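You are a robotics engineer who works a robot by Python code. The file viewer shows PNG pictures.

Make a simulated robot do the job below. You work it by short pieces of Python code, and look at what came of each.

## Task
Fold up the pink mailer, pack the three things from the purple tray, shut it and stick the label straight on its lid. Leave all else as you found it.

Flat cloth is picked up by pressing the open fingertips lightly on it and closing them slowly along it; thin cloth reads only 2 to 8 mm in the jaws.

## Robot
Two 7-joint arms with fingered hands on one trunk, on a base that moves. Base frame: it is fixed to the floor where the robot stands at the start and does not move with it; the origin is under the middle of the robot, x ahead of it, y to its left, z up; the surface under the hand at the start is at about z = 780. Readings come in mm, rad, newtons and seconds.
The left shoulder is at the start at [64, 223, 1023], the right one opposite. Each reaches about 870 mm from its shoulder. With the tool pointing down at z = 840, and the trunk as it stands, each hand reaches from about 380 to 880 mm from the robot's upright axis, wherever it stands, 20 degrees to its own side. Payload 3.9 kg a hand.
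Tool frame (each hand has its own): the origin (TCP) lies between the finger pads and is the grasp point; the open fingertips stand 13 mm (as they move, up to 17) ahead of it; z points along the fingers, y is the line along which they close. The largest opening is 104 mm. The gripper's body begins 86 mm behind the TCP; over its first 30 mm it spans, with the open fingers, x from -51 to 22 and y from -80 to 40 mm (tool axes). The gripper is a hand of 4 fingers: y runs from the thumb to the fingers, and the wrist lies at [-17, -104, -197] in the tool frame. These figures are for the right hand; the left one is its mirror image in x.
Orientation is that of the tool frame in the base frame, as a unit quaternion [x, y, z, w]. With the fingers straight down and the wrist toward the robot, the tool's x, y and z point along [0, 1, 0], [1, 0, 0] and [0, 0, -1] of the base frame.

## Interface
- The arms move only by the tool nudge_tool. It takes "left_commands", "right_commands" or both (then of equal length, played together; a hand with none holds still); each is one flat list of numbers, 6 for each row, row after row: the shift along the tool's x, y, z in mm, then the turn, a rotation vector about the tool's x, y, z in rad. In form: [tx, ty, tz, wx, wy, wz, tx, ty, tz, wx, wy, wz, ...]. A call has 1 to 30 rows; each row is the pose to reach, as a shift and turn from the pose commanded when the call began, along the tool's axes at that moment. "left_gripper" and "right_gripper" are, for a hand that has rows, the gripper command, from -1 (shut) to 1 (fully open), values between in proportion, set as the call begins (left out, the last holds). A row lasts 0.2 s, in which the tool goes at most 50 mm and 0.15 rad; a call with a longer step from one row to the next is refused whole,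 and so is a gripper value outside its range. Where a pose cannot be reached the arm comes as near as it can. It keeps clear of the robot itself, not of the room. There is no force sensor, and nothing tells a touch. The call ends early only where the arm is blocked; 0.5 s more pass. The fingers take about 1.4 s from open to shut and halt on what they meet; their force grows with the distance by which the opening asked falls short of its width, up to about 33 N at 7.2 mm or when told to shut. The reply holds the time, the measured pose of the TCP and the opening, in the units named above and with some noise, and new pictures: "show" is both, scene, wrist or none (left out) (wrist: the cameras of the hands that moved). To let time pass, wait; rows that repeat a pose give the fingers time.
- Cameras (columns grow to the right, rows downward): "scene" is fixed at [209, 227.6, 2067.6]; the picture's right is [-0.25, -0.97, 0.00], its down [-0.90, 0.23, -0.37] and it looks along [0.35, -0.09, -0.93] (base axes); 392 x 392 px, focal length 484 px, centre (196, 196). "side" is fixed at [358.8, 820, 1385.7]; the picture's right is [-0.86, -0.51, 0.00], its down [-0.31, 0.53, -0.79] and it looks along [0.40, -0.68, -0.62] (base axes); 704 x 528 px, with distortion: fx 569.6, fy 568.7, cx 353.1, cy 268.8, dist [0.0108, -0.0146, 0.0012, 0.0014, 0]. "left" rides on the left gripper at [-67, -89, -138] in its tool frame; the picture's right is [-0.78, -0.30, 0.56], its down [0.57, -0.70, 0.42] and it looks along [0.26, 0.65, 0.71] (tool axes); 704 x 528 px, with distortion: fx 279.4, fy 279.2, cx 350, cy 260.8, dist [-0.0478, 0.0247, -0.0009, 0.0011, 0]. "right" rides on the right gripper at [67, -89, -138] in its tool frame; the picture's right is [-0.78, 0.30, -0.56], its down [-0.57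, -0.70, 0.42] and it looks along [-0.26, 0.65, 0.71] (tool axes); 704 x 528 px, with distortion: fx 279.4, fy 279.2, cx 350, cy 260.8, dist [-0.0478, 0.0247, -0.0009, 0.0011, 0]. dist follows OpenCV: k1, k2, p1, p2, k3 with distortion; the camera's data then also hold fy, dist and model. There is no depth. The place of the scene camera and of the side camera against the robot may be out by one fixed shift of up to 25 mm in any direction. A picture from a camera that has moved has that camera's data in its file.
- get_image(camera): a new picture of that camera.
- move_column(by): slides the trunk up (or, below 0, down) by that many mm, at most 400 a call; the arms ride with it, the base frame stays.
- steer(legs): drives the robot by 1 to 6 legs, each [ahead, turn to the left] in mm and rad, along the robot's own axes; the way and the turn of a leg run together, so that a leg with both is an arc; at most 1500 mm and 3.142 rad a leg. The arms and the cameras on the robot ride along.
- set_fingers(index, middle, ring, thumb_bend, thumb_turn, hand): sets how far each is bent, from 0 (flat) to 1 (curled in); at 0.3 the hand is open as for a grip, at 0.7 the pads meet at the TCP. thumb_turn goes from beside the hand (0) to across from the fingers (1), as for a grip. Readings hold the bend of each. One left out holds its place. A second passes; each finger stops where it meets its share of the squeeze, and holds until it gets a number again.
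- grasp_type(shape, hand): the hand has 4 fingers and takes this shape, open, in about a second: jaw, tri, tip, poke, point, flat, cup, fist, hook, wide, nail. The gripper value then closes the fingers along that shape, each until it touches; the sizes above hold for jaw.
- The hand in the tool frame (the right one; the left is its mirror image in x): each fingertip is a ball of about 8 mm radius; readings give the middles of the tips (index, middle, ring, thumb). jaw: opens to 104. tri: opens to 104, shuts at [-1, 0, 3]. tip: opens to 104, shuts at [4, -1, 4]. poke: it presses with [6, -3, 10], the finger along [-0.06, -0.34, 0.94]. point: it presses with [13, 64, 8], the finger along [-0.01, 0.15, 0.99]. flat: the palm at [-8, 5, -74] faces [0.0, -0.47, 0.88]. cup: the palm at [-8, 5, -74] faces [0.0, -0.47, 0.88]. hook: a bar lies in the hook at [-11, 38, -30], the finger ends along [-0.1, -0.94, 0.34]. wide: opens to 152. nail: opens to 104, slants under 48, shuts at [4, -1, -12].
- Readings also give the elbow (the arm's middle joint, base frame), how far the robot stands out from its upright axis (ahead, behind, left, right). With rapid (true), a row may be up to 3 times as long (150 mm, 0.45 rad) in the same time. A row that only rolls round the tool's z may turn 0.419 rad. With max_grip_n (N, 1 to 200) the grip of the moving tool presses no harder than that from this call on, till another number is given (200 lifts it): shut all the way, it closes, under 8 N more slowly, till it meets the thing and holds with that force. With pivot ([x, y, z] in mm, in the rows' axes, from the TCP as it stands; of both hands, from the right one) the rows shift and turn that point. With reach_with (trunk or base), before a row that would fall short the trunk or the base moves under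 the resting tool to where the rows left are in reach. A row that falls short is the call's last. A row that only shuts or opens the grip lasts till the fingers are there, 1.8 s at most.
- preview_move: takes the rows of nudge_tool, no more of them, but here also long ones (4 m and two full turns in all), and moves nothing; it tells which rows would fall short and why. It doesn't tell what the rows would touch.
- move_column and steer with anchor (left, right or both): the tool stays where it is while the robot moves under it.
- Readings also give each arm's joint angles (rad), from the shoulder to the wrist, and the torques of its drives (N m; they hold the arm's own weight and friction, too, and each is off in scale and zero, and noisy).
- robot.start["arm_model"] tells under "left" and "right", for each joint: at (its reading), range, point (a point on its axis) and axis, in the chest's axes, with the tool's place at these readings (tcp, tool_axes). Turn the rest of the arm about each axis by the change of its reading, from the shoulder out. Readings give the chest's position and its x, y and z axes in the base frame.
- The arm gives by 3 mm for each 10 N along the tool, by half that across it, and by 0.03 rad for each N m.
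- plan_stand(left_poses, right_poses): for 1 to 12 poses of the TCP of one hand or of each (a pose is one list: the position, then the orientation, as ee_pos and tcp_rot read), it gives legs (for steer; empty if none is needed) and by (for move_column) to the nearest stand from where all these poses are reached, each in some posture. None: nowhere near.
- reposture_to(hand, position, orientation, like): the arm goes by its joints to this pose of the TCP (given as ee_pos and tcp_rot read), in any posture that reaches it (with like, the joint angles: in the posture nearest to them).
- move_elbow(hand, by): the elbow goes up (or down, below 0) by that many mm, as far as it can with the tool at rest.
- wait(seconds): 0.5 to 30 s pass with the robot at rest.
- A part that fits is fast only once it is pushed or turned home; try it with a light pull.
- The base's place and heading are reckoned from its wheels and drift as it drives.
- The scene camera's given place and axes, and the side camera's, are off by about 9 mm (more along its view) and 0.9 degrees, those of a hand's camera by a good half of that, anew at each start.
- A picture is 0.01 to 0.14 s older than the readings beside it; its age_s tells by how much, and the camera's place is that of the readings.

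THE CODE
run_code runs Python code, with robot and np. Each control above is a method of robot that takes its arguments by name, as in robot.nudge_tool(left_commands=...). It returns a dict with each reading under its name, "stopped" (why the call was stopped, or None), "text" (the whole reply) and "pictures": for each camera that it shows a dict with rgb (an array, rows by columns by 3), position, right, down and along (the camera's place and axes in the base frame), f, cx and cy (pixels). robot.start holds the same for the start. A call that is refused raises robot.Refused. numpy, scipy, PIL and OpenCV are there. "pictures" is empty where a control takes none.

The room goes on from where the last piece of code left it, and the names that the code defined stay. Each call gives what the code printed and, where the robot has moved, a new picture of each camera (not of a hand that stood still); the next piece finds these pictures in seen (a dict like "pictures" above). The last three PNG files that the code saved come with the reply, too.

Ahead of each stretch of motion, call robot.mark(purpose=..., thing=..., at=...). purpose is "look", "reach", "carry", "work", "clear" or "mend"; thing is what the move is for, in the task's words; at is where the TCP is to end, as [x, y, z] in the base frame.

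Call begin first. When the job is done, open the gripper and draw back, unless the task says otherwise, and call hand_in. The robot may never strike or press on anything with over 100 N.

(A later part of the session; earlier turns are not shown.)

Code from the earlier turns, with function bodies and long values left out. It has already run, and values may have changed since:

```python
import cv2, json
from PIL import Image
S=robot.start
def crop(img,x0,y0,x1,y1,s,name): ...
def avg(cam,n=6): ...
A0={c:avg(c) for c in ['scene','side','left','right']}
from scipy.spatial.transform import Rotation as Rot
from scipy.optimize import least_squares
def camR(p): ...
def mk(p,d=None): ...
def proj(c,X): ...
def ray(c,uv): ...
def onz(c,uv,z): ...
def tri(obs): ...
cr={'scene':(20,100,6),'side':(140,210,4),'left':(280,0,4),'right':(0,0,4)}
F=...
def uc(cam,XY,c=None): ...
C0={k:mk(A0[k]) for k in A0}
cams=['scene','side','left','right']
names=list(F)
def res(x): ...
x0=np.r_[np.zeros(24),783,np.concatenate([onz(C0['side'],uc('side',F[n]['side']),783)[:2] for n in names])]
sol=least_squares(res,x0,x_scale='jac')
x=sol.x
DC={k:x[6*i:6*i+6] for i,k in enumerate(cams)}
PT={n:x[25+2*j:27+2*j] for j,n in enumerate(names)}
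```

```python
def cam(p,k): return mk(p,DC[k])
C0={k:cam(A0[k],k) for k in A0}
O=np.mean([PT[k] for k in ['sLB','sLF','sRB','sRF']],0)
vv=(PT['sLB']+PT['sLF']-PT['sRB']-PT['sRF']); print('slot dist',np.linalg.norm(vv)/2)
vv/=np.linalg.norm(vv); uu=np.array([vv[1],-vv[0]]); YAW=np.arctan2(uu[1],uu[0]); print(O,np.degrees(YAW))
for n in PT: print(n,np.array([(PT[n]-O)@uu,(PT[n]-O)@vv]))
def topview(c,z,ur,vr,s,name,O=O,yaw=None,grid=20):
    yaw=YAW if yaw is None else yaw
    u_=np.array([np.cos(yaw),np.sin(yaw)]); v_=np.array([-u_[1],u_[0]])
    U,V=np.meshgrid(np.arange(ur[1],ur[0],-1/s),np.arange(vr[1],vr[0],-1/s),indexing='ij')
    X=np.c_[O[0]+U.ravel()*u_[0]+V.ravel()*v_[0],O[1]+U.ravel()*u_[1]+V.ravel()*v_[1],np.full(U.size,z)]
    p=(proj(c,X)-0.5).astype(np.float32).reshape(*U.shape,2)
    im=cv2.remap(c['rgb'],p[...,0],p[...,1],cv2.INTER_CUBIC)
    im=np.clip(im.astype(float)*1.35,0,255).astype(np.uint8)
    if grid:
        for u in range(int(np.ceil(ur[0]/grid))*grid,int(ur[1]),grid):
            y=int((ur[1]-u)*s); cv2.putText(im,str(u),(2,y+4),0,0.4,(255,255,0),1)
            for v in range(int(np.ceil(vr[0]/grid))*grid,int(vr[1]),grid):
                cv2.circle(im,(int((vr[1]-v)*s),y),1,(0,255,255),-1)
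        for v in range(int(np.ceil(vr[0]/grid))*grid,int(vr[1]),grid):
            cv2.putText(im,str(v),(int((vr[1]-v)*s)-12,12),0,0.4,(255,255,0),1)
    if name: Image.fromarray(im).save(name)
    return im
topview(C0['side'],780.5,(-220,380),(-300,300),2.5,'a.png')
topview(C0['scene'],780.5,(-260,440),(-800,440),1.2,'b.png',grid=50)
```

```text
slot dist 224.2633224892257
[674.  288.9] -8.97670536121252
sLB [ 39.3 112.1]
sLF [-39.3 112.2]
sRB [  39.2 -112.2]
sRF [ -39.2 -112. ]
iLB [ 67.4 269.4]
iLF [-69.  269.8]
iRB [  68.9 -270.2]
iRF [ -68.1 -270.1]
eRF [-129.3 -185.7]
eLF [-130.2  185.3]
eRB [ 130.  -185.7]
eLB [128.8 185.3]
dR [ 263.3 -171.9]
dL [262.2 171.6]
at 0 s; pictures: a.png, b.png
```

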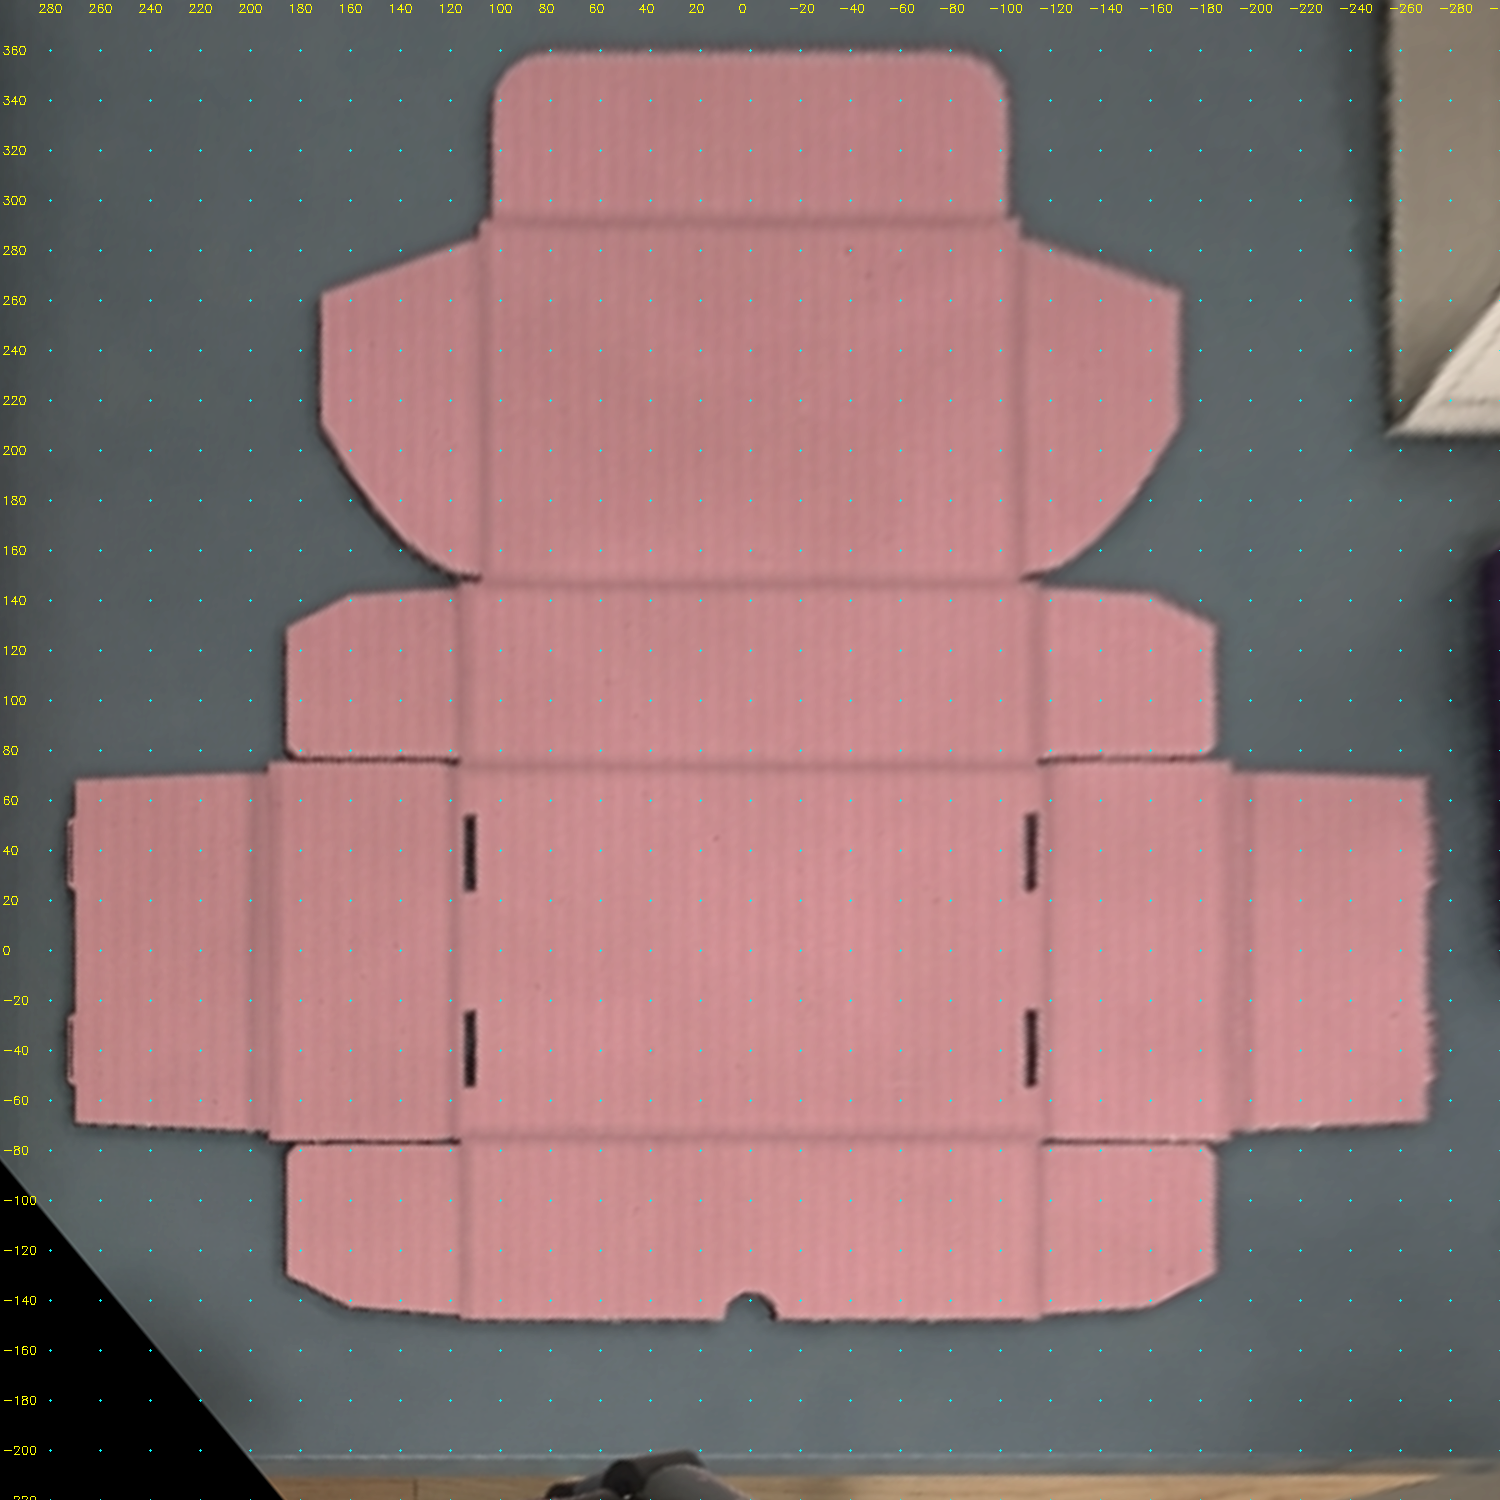

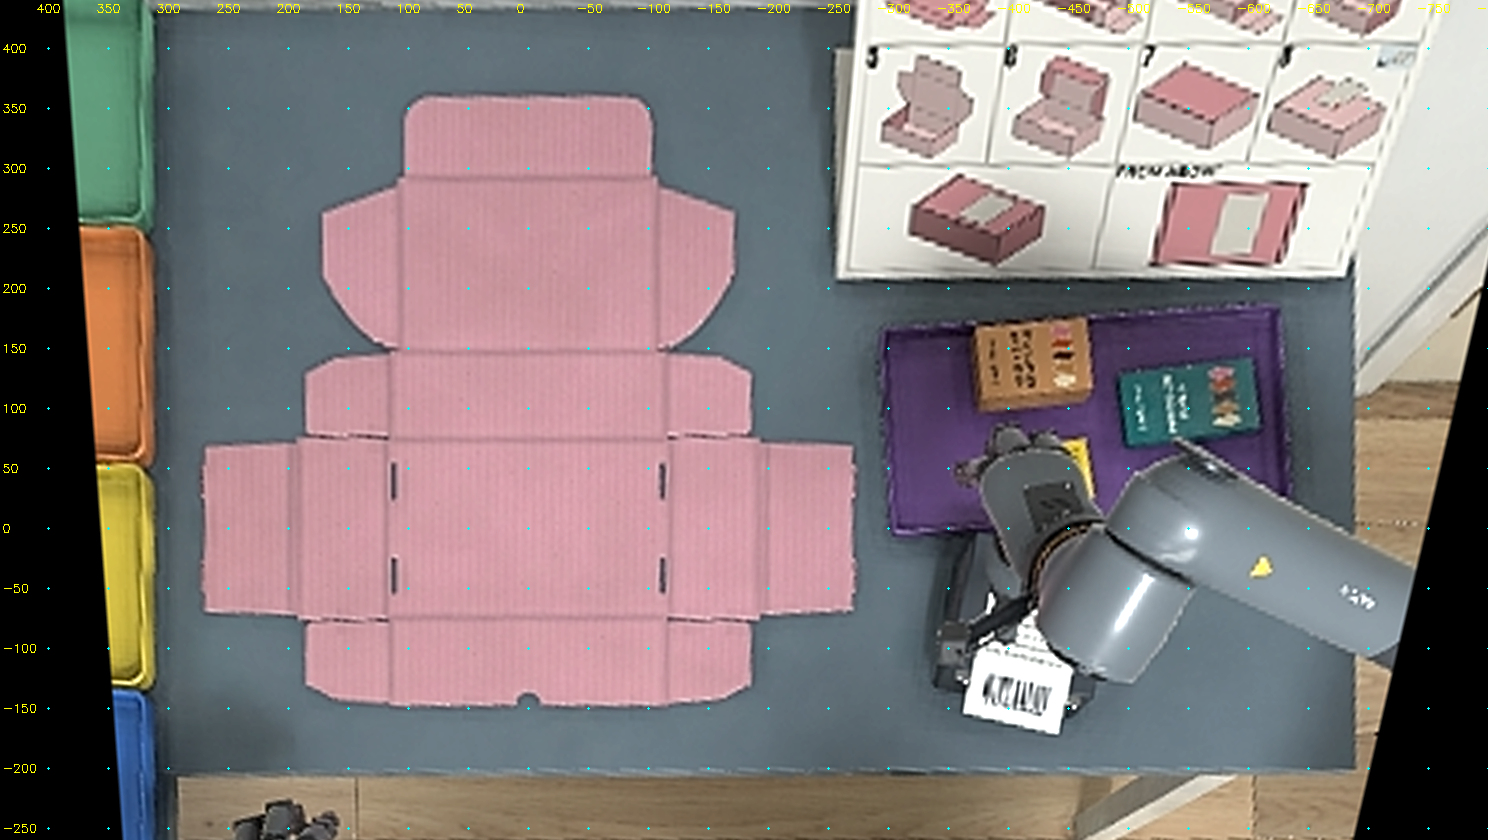

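```python
def pose(r,h):
    return np.array(r[h+'_ee_pos'],float),Rot.from_quat(r[h+'_tcp_rot']).as_matrix()
def tipsW(r,h):
    p,R=pose(r,h); return p+np.array(r[h+'_fingertips'])@R.T
def show(c,box,s,name,pts=None,gain=1.0,lines=None,rad=None,gam=1.0):
    x0,y0,x1,y1=box
    im=cv2.resize(c['rgb'][y0:y1,x0:x1],None,fx=s,fy=s,interpolation=cv2.INTER_CUBIC)
    im=np.clip(255*(im/255.)**gam*gain,0,255).astype(np.uint8).copy()
    if pts is not None:
        for X in np.atleast_2d(pts):
            q=(proj(c,X)[0]-[x0,y0])*s
            if np.abs(q).max()>1e4: continue
            cv2.circle(im,(int(q[0]),int(q[1])),2,(0,255,0),-1)
            if rad:
                d=(X-c['t'])@c['R'][:,2]; cv2.circle(im,(int(q[0]),int(q[1])),int(rad*c['K'][0,0]/d*s),(0,255,0),1)
    if lines is not None:
        for L in lines:
            L=np.array(L); Ls=np.concatenate([np.linspace(L[i],L[i+1],8) for i in range(len(L)-1)])
            if ((Ls-c['t'])@c['R'][:,2]).min()<20: continue
            q=((proj(c,Ls)-[x0,y0])*s)
            if np.abs(q).max()>1e4: continue
            cv2.polylines(im,[q.astype(np.int32)],False,(0,255,255),1,cv2.LINE_AA)
    if name: Image.fromarray(im).save(name)
    return im
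T=np.r_[tipsW(S,'left'),tipsW(S,'right')]
show(C0['side'],(470,0,704,200),6,'a.png',T,rad=8,gam=0.6)
show(C0['side'],(430,350,704,528),5,'b.png',T,rad=8,gam=0.6)
show(C0['left'],(170,170,430,450),5,'c.png',T,rad=8,gam=0.6)
```

```text
at 0 s; pictures: a.png, b.png, c.png
```

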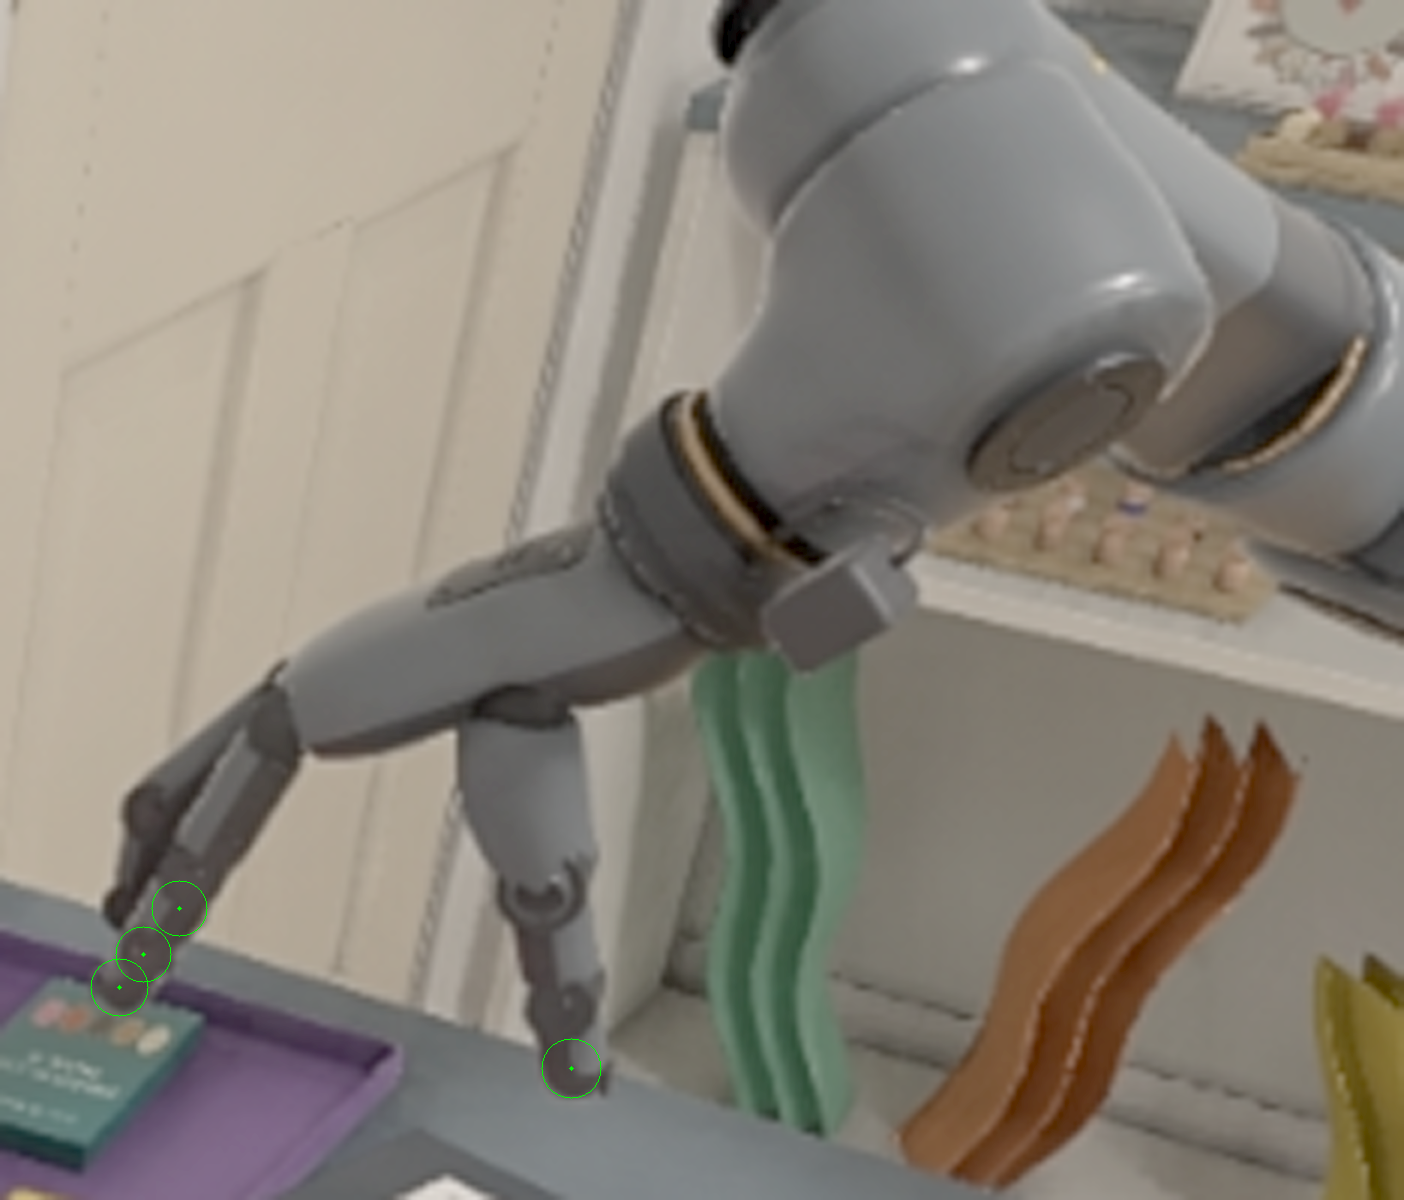

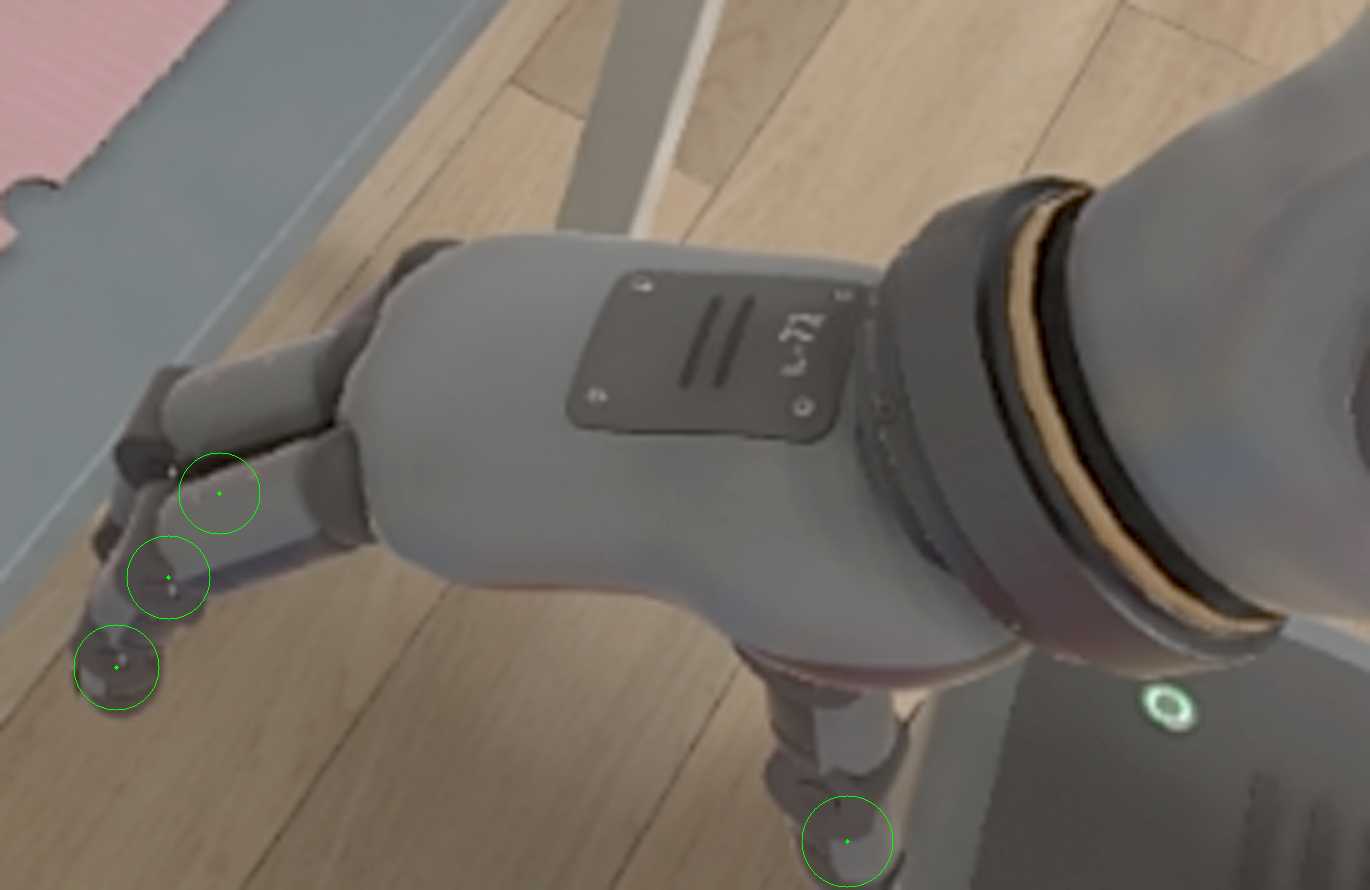

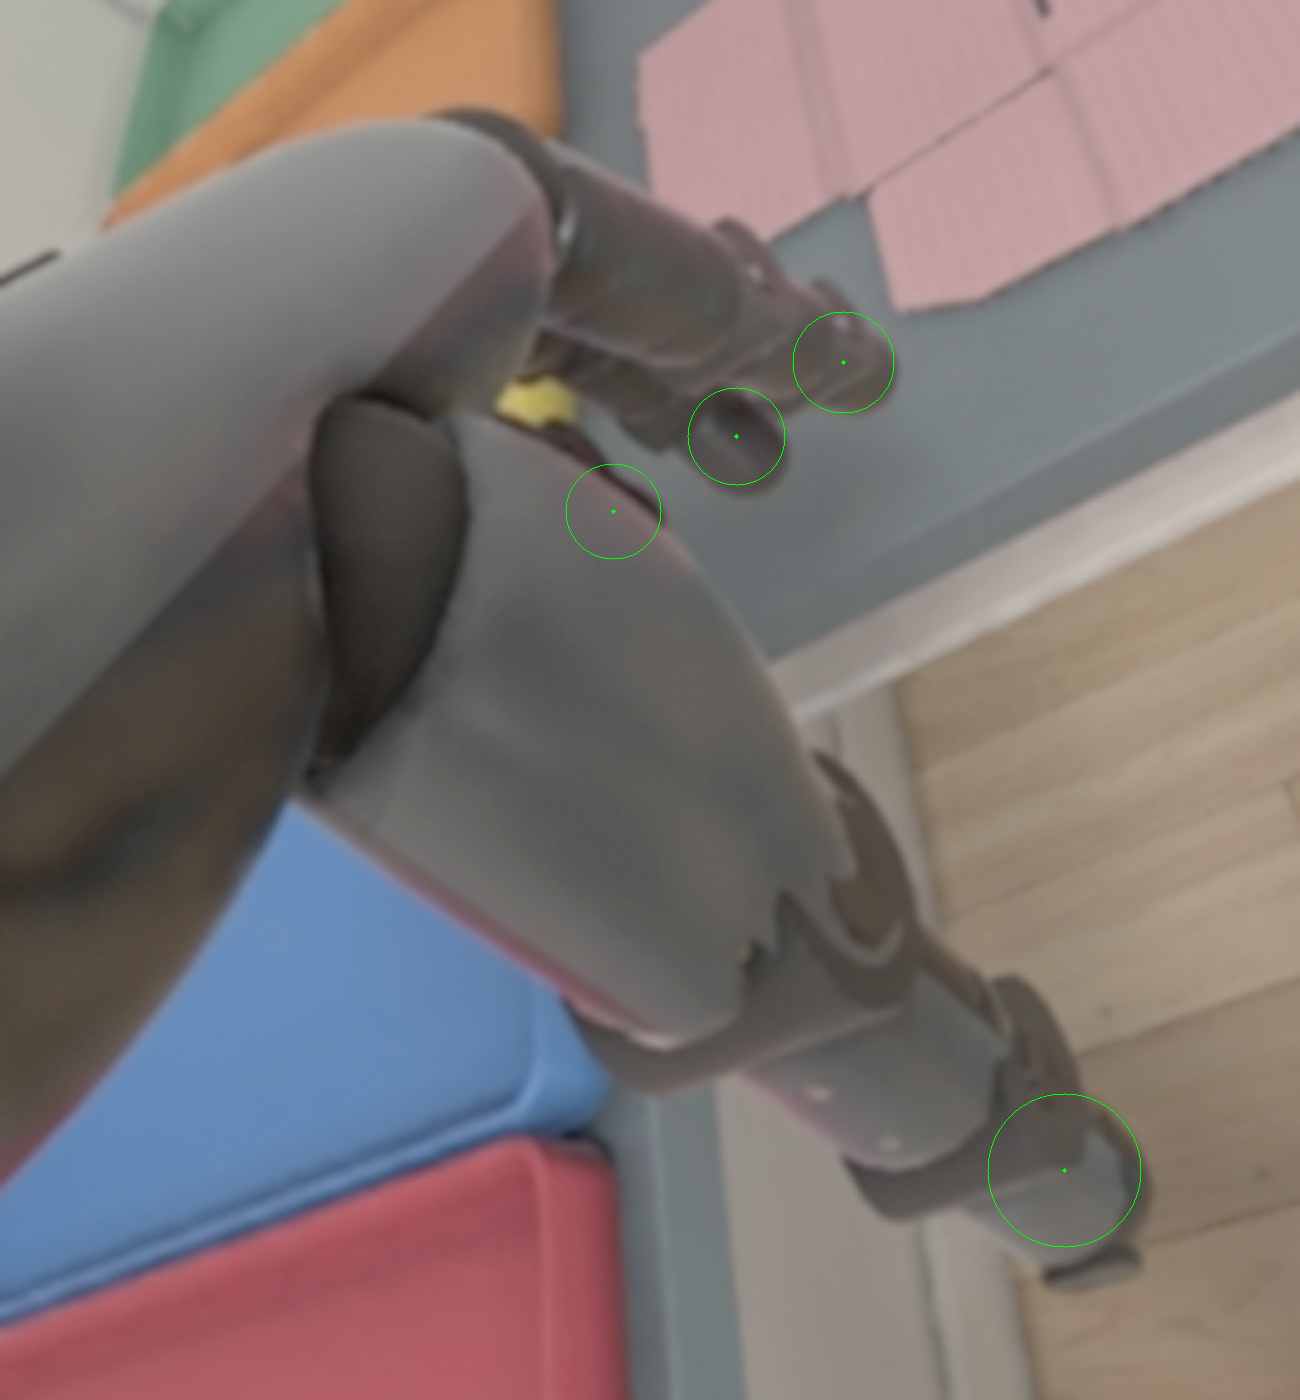

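```python
def toB(X):
    X=np.asarray(X,float); d=X[...,:2]-O
    return np.stack([d@uu,d@vv,X[...,2]],-1)
print('robot in blank frame',toB([0,0,0]))
for z in (200,300,400):
    print(z,[onz(C0['scene'],p,z)[:2] for p in [(207,390),(222,380),(280,367),(300,370),(314,390)]])
# green light
print(tri([(C0['scene'],np.array([291,389.5])),(C0['side'],np.array([430+1168/5,350+705/5]))]))
show(C0['scene'],(0,240,392,392),4,'a.png',gam=0.6)
show(C0['scene'],(220,140,380,290),8,'b.png',gam=0.7)
show(C0['left'],(0,0,704,528),2,'c.png',gam=0.7)
```

```text
robot in blank frame [-620.7 -390.6    0. ]
200 [array([211.8, 162.6]), array([231.7, 101.8]), array([ 225.2, -115.3]), array([ 198.3, -183.2]), array([ 122.1, -211.1])]
300 [array([212.3, 165.4]), array([231.1, 107.9]), array([224.9, -97.6]), array([ 199.5, -161.9]), array([ 127.3, -188.3])]
400 [array([212.7, 168.2]), array([230.5, 114. ]), array([224.7, -79.9]), array([ 200.7, -140.5]), array([ 132.6, -165.4])]
(array([ 144.3, -122.3,  246.8]), [0.2, 0.4])
at 0 s; pictures: a.png, b.png, c.png
```

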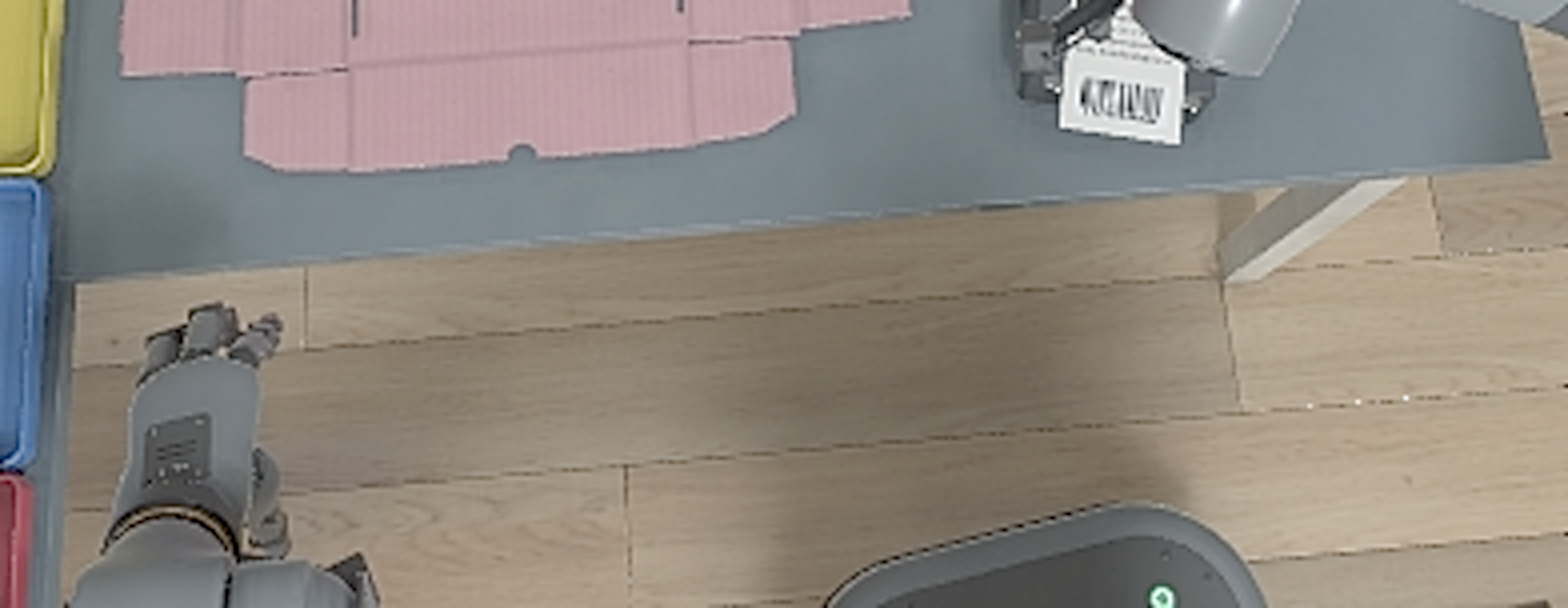

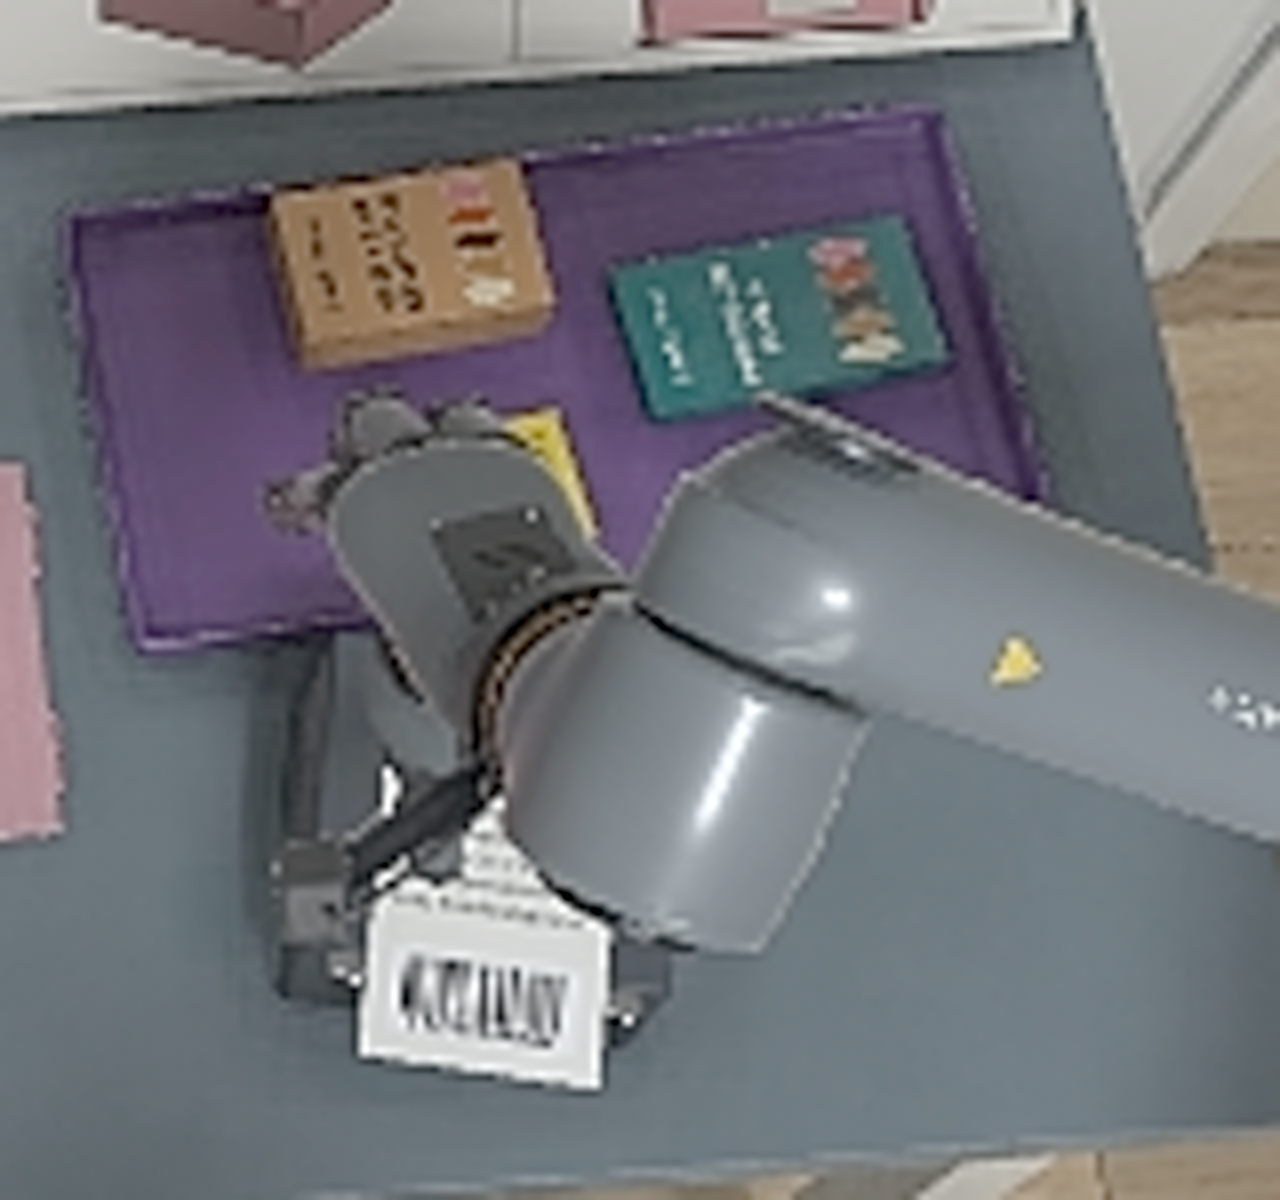

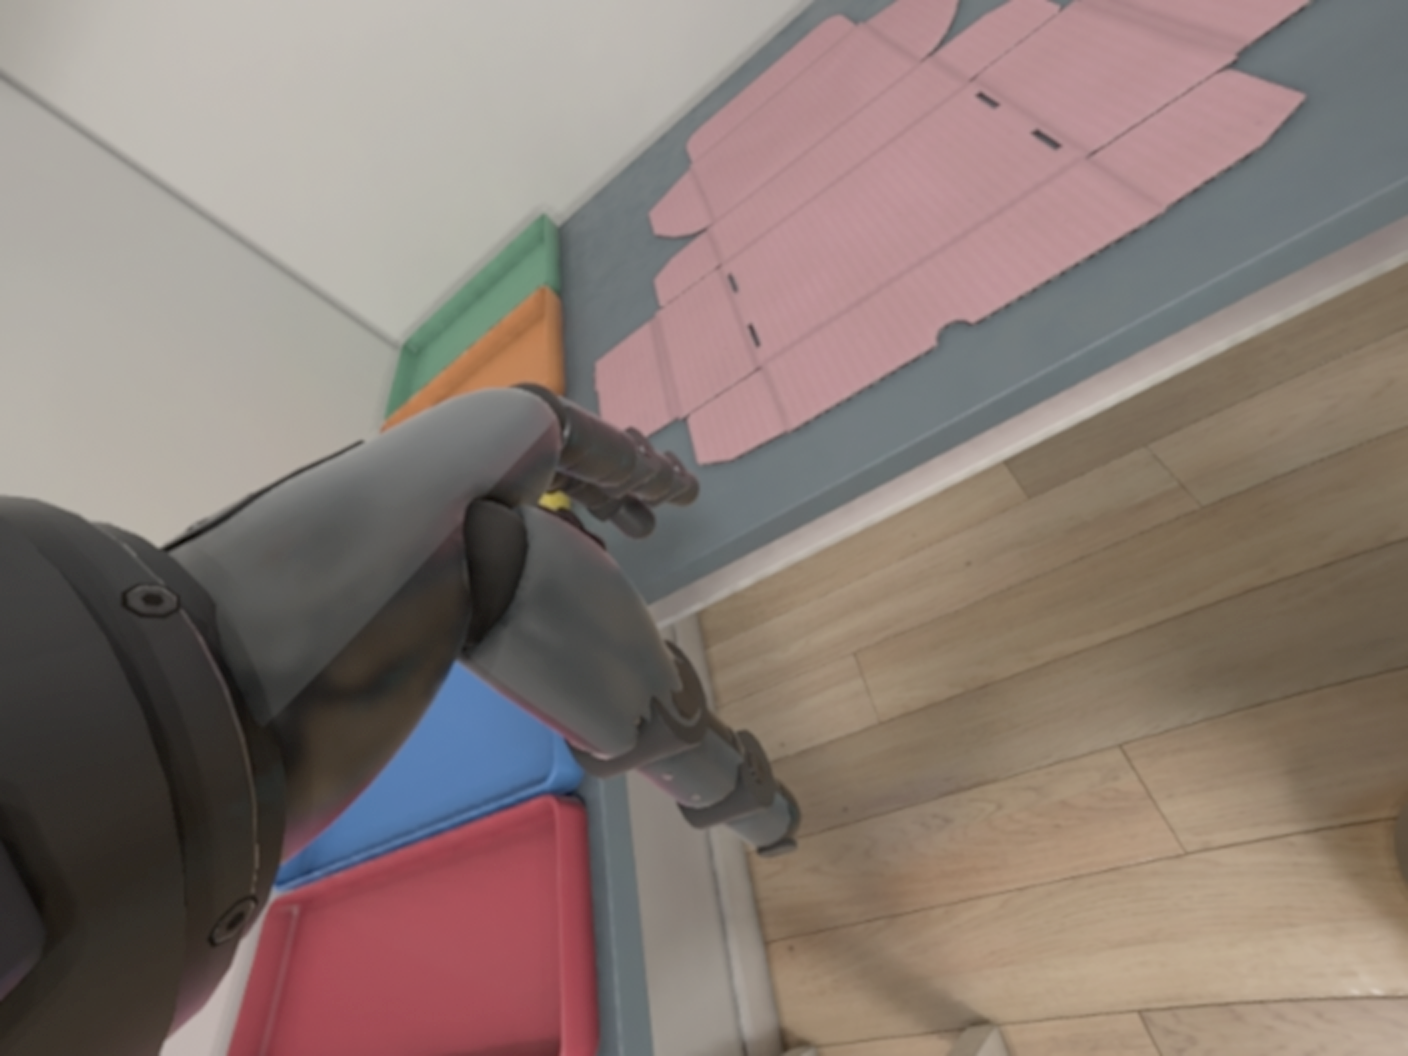

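```python
def T2(a,b):
    X,e=tri([(C0[k],np.array(p,float)) for k,p in (a,b)]); return toB(X),e
sc=lambda X,Y:(220+X/8,140+Y/8); sd=lambda X,Y:(370+X/5,130+Y/5); rg=lambda X,Y:(190+X/4,200+Y/4)
print('label near-left',T2(('scene',sc(360,1056)),('side',sd(1010,549))),T2(('right',rg(53,1084)),('side',sd(1010,549))))
print('label near-right',T2(('scene',sc(603,1090)),('side',sd(1150,468))))
print('label far-left',T2(('right',rg(517,606)),('side',sd(735,399))))
print('printer top nl',T2(('right',rg(160,820)),('side',sd(885,522))))
print('brown',T2(('scene',sc(268,190)),('side',sd(217,324))),T2(('scene',sc(303,348)),('side',sd(348,366))),T2(('scene',sc(555,305)),('side',sd(451,268))),T2(('scene',sc(515,155)),('side',sd(326,232))))
print('teal',T2(('scene',sc(610,265)),('side',sd(449,266))),T2(('scene',sc(650,410)),('side',sd(572,306))),T2(('scene',sc(952,360)),('side',sd(671,200))))
print('yellow',T2(('right',rg(608,372)),('side',sd(436,432))),T2(('right',rg(555,492)),('side',sd(558,469))),T2(('scene',sc(558,408)),('side',sd(516,340))))
print('purple rim',T2(('right',rg(552,42)),('side',sd(95,437))),T2(('right',rg(313,345)),('side',sd(482,585))))
print('orange/yellow tray rim',T2(('scene',(18.5,157)),('side',(70,379))),T2(('scene',(16,221)),('side',(155,461))))
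print('left wall corner',toB(onz(C0['left'],(201,172),800)), 'side table edge',toB(onz(C0['left'],(325,520),779)))
# arm model
AM=S['arm_model']
def fk(h,q,all=False):
    m=AM[h]; R=np.eye(3); t=np.zeros(3); P=[];Ax=[]
    for i in range(7):
        a=np.array(m['axis'][i]);a=a/np.linalg.norm(a); p=np.array(m['point'][i])
        P.append(R@p+t); Ax.append(R@a)
        Ri=Rot.from_rotvec(a*(q[i]-m['at'][i])).as_matrix()
        t=R@(p-Ri@p)+t; R=R@Ri
    pos=R@np.array(m['tcp'])+t; Rt=R@np.array(m['tool_axes']).T
    return (pos,Rt,np.array(P),np.array(Ax)) if all else (pos,Rt)
for h in ('left','right'):
    p,R,Pj,Ax=fk(h,S[h+'_joint angles'],True); print(h,p,np.linalg.norm(Pj[3]-Pj[1]),np.linalg.norm(Pj[5]-Pj[3]))
```

```text
label near-left (array([-169.9, -350. ,  853.2]), [0.1, 0.1]) (array([-169.1, -350.6,  852.7]), [1.0, 0.3])
label near-right (array([-186.8, -425.6,  853.6]), [0.1, 0.2])
label far-left (array([ -58.1, -376.1,  854.4]), [0.7, 0.3])
printer top nl (array([-131.6, -339.3,  853. ]), [0.1, 0.0])
brown (array([ 154.2, -366.5,  810.8]), [0.6, 0.9]) (array([  93.3, -370.5,  811.8]), [0.1, 0.2]) (array([ 103.3, -462.2,  811.6]), [0.2, 0.2]) (array([ 162. , -457.2,  810.8]), [0.4, 0.5])
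teal (array([ 121.4, -488.9,  796. ]), [0.8, 1.1]) (array([  65.4, -494.6,  794.4]), [0.5, 0.8]) (array([  78.5, -606.6,  792.3]), [0.1, 0.1])
yellow (array([  59.5, -383.6,  789. ]), [0.0, 0.0]) (array([   9.7, -389.3,  790.1]), [0.3, 0.2]) (array([  71.4, -462.8,  790. ]), [0.2, 0.3])
purple rim (array([ 157.5, -294.1,  791.4]), [0.2, 0.1]) (array([  -7.3, -304.3,  791.1]), [1.0, 0.6])
orange/yellow tray rim (array([234. , 312.6, 802.3]), [0.3, 0.8]) (array([ 40.8, 311.5, 796.8]), [1.2, 2.9])
left wall corner [448.2 648.  800. ] side table edge [-442.2  282.9  779. ]
left [ 374.6  476.4 -108.9] 290.71076753880044 352.6450095716811
right [547.7 -50.  -72.1] 290.69403134347243 343.1023856062433
at 0 s; pictures: none, as the robot has not moved
```

```python
rad=np.radians
def Rz(a): return Rot.from_euler('z',a,degrees=True).as_matrix()
RD=np.array([[0,1,0],[1,0,0],[0,0,-1.]]).T
def ori(psi=0,alpha=0,roll=0):
    # in the blank frame: psi heading of tool y, alpha lean of z toward that heading, roll about that heading
    return Rz(psi)@Rot.from_euler('x',roll,degrees=True).as_matrix()@Rot.from_euler('y',-alpha,degrees=True).as_matrix()@RD
def ik(h,p,R,q0,iters=60):
    rg=np.array(AM[h]['range']); q=np.array(q0,float); mid=rg.mean(1); half=(rg[:,1]-rg[:,0])/2
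    for it in range(iters):
        pp,RR,P,Ax=fk(h,q,True)
        e=np.r_[(p-pp)/300,Rot.from_matrix(R@RR.T).as_rotvec()]
        J=np.r_[np.cross(Ax,pp-P).T/300,Ax.T]
        Ji=J.T@np.linalg.inv(J@J.T+1e-3*np.eye(6))
        g=-((q-mid)/half)**5*0.1
        dq=Ji@e+(np.eye(7)-Ji@J)@g
        n=np.abs(dq).max(); dq*=min(1,0.3/max(n,1e-9))
        q=np.clip(q+dq,rg[:,0]+.02,rg[:,1]-.02)
    pp,RR,P,Ax=fk(h,q,True)
    return q,np.linalg.norm(p-pp),np.degrees(np.linalg.norm(Rot.from_matrix(R@RR.T).as_rotvec())),P,np.degrees(np.minimum(q-rg[:,0],rg[:,1]-q).min())
def mir(q): return np.array(q)*[1,1,-1,1,-1,-1,-1]
qR0=np.array(S['right_joint angles']); qL0=np.array(S['left_joint angles'])
print(fk('left',mir(qR0))[0])
tests=[('right','front scoop',(-120,-30,820),ori(0,35)),('right','front end',(10,-30,850),ori(0,20)),
('left','hold',(20,60,790),ori(0,0)),('left','hold45',(10,50,790),ori(-45,0)),('right','hold45',(10,-50,790),ori(45,0)),
('left','side pinch',(0,110,800),ori(-90,0)),('right','side pinch',(0,-110,800),ori(90,0)),
('left','side scoop',(0,230,820),ori(-90,35)),('right','side scoop',(0,-230,820),ori(90,35)),
('right','dust scoop',(240,-130,820),ori(90,35)),('right','tuck hook',(350,-30,785),ori(0,0)),
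('right','teal',(100,-550,790),ori(0,0)),('right','label',(-165,-390,853),ori(-12,90)),('right','label on',(-60,0,860),ori(0,80)),
('right','lid',(100,-130,930),ori(30,70)),('left','lid',(100,130,930),ori(-30,70))]
for st in [(-560,-70,1022),(-560,-70,1150)]:
    print(st)
    for h,n,p,R in tests:
        best=None
        for q0 in ([qR0,mir(qL0)] if h=='right' else [qL0,mir(qR0)]):
            q,e,ea,P,mg=ik(h,np.array(p)-st,R,q0)
            print(' ',h,n,'err %.0f %.0f margin %.0f'%(e,ea,mg),np.degrees(q).round(),'elbow',(P[3]+st).round())
```

```text
[281.9 259.2 410.7]
(-560, -70, 1022)
  right front scoop err 0 0 margin 19 [ 132.   16. -112.  125. -130.   88.  -33.] elbow [-254. -197. 1223.]
  right front scoop err 250 47 margin 1 [-65. -15. -98. 141.   7.   2. -88.] elbow [-719. -148.  891.]
  right front end err 0 0 margin 32 [ 106.   42.  -93.  106. -132.   73.  -80.] elbow [-205. -354. 1145.]
  right front end err 0 0 margin 33 [ 108.   42.  -96.  106. -131.   71.  -78.] elbow [-208. -349. 1155.]
  left hold err 0 0 margin 23 [ 46.  57. -52. 121.  37. -80.  68.] elbow [-292.  354.  931.]
  left hold err 0 0 margin 24 [ 40.  50. -44. 120.  32. -85.  62.] elbow [-298.  338.  894.]
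  left hold45 err 0 0 margin 27 [ 39.  57. -38. 117.  63. -66.  12.] elbow [-311.  364.  917.]
  left hold45 err 0 0 margin 28 [ 31.  43. -26. 116.  55. -78.   5.] elbow [-318.  324.  854.]
  right hold45 err 0 0 margin 7 [  81.   51.  -79.   91.  -97.   45. -165.] elbow [-216. -430. 1046.]
  right hold45 err 0 0 margin 32 [  98.   53. -105.  112.   65.  -32.   52.] elbow [-220. -417. 1115.]
  left side pinch err 0 0 margin 35 [ 45.  59. -33. 100. 102. -80. -49.] elbow [-298.  366.  946.]
  left side pinch err 0 0 margin 29 [ 41.  54. -26. 100.  97. -86. -48.] elbow [-298.  354.  918.]
  right side pinch err 46 67 margin 1 [  56.   37.  -39.   70.  -88.   80. -171.] elbow [-228. -406.  925.]
  right side pinch err 0 0 margin 52 [ 70.  53. -70.  79. -62.  62. 120.] elbow [-231. -451. 1006.]
  left side scoop err 0 0 margin 16 [ 32.  52.  -2.  72. 123. -99. -75.] elbow [-328.  363.  895.]
  left side scoop err 0 0 margin 15 [  32.   50.    1.   72.  121. -100.  -74.] elbow [-327.  358.  888.]
  right side scoop err 64 95 margin 1 [  41.   26.    4.   53.  -86.   99. -171.] elbow [-268. -395.  853.]
  right side scoop err 0 0 margin 46 [ 44.  64. -54.  76. -26.  69.  82.] elbow [-315. -521.  950.]
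  right dust scoop err 292 113 margin 1 [  82.   14. -146.    4.   88.  105. -170.] elbow [-188. -276.  967.]
  right dust scoop err 142 25 margin 1 [  86.   23. -146.   23.   79.   89.   64.] elbow [-183. -312. 1002.]
  right tuck hook err 216 42 margin 1 [  92.    3.   35.    3. -163.   53. -168.] elbow [-186. -227. 1059.]
  right tuck hook err 377 32 margin 1 [ 102.  -12.  -51.    3.  -98.   48. -171.] elbow [-238. -112. 1062.]
  right teal err 14 20 margin 1 [  44.   76.  -42.   60.  -89.   51. -171.] elbow [-345. -549.  999.]
  right teal err 14 20 margin 1 [  44.   76.  -41.   60.  -89.   51. -171.] elbow [-345. -549.  998.]
  right label err 162 39 margin 1 [ 103.  -22. -146.  127.  -93.  114.   56.] elbow [-256.  -92. 1013.]
  right label err 0 0 margin 5 [-47.  38. -15. 139.  52.  56. -44.] elbow [-686. -442.  858.]
  right label on err 0 0 margin 2 [ 136.  -21. -131.   99. -130.  113.  -13.] elbow [-315.  -52. 1130.]
  right label on err 0 0 margin 13 [-18. -10. -52. 117.  52.  34. -88.] elbow [-557. -218.  749.]
  right lid err 0 0 margin 10 [  23.   39.  -18.  104. -154.    3. -159.] elbow [-351. -459.  824.]
  right lid err 0 0 margin 36 [ 16.  19. -22. 108.  -2.  -7.  27.] elbow [-380. -371.  763.]
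  left lid err 0 0 margin 28 [ 10.  43.  -9. 116.  68.  -4. -19.] elbow [-413.  343.  815.]
  left lid err 0 0 margin 28 [ 11.  13.   9. 116.  73. -33. -44.] elbow [-402.  221.  753.]
(-560, -70, 1150)
  right front scoop err 0 0 margin 18 [ 120.   -5. -124.  110. -136.   89.  -20.] elbow [-240. -123. 1247.]
  right front scoop err 100 27 margin 1 [-65. -22. -63. 115.  -7.   0. -56.] elbow [-691. -126. 1006.]
  right front end err 0 0 margin 20 [ 100.   29. -106.  100. -144.   68.  -64.] elbow [-185. -305. 1225.]
  right front end err 0 0 margin 21 [ 103.   28. -109.   99. -143.   67.  -62.] elbow [-186. -297. 1234.]
  left hold err 0 0 margin 36 [ 26.  40. -46. 108.  15. -73.  58.] elbow [-342.  310.  952.]
  left hold err 0 0 margin 37 [ 20.  30. -38. 107.   9. -76.  48.] elbow [-363.  274.  916.]
  left hold45 err 0 0 margin 37 [ 26.  45. -39. 107.  49. -59.   3.] elbow [-344.  331.  968.]
  left hold45 err 0 0 margin 38 [ 18.  27. -24. 106.  40. -72.  -9.] elbow [-368.  267.  910.]
  right hold45 err 0 0 margin 11 [  80.   43.  -97.   83. -100.   28. -161.] elbow [-201. -398. 1148.]
  right hold45 err 0 0 margin 42 [  80.   45. -105.  101.   43.  -29.   60.] elbow [-206. -408. 1147.]
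  left side pinch err 0 0 margin 40 [ 35.  49. -35.  93.  91. -75. -59.] elbow [-312.  342. 1010.]
  left side pinch err 0 0 margin 31 [ 30.  41. -24.  92.  82. -84. -59.] elbow [-320.  316.  973.]
  right side pinch err 54 80 margin 1 [  50.   31.  -45.   59.  -89.   70. -171.] elbow [-241. -388. 1014.]
  right side pinch err 0 0 margin 58 [ 57.  44. -67.  70. -71.  57. 112.] elbow [-241. -432. 1057.]
  left side scoop err 0 0 margin 15 [  32.   44.   -7.   55.  115. -100.  -92.] elbow [-314.  332.  995.]
  left side scoop err 0 0 margin 13 [  32.   41.   -2.   55.  110. -102.  -91.] elbow [-314.  324.  987.]
  right side scoop err 84 131 margin 1 [  54.   24.  -22.    4.  -67.   94. -171.] elbow [-223. -354. 1025.]
  right side scoop err 0 0 margin 44 [ 38.  52. -56.  61. -30.  71.  69.] elbow [-310. -486. 1017.]
  right dust scoop err 342 128 margin 1 [  82.   18. -146.   22.   86.  110. -171.] elbow [-187. -296. 1099.]
  right dust scoop err 174 28 margin 1 [  70.   14. -146.    5.   83.   85.   63.] elbow [-208. -293. 1038.]
  right tuck hook err 234 45 margin 1 [  83.   -0.   34.    3. -163.   44. -165.] elbow [-188. -224. 1137.]
  right tuck hook err 430 38 margin 1 [  96.  -13.  -40.    3. -100.   39. -171.] elbow [-232. -119. 1171.]
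  right teal err 19 28 margin 1 [  37.   65.  -42.   50.  -89.   40. -171.] elbow [-333. -528. 1067.]
  right teal err 19 28 margin 1 [  37.   65.  -42.   50.  -89.   40. -171.] elbow [-333. -528. 1066.]
  right label err 220 52 margin 1 [  83.  -22. -146.  106.  -97.  114.   45.] elbow [-260. -116. 1063.]
  right label err 0 0 margin 30 [-35.  37. -27. 114.  47.  72. -37.] elbow [-640. -444.  948.]
  right label on err 36 6 margin 1 [ 103.  -22. -143.   80. -147.  114.  -20.] elbow [-257.  -92. 1138.]
  right label on err 0 0 margin 20 [-10.  -3. -52.  95.  47.  53. -69.] elbow [-521. -254.  864.]
  right lid err 0 0 margin 4 [  19.   36.  -27.   89. -151.  -17. -168.] elbow [-369. -444.  931.]
  right lid err 0 0 margin 37 [  9.  14. -24.  95.   3.  11.  14.] elbow [-416. -350.  874.]
  left lid err 0 0 margin 42 [ 15.  56. -37. 102.  65.  27. -12.] elbow [-401.  378.  987.]
  left lid err 0 0 margin 29 [  6.   6.  14. 103.  97. -39. -79.] elbow [-427.  187.  868.]
at 0 s; pictures: none, as the robot has not moved
```

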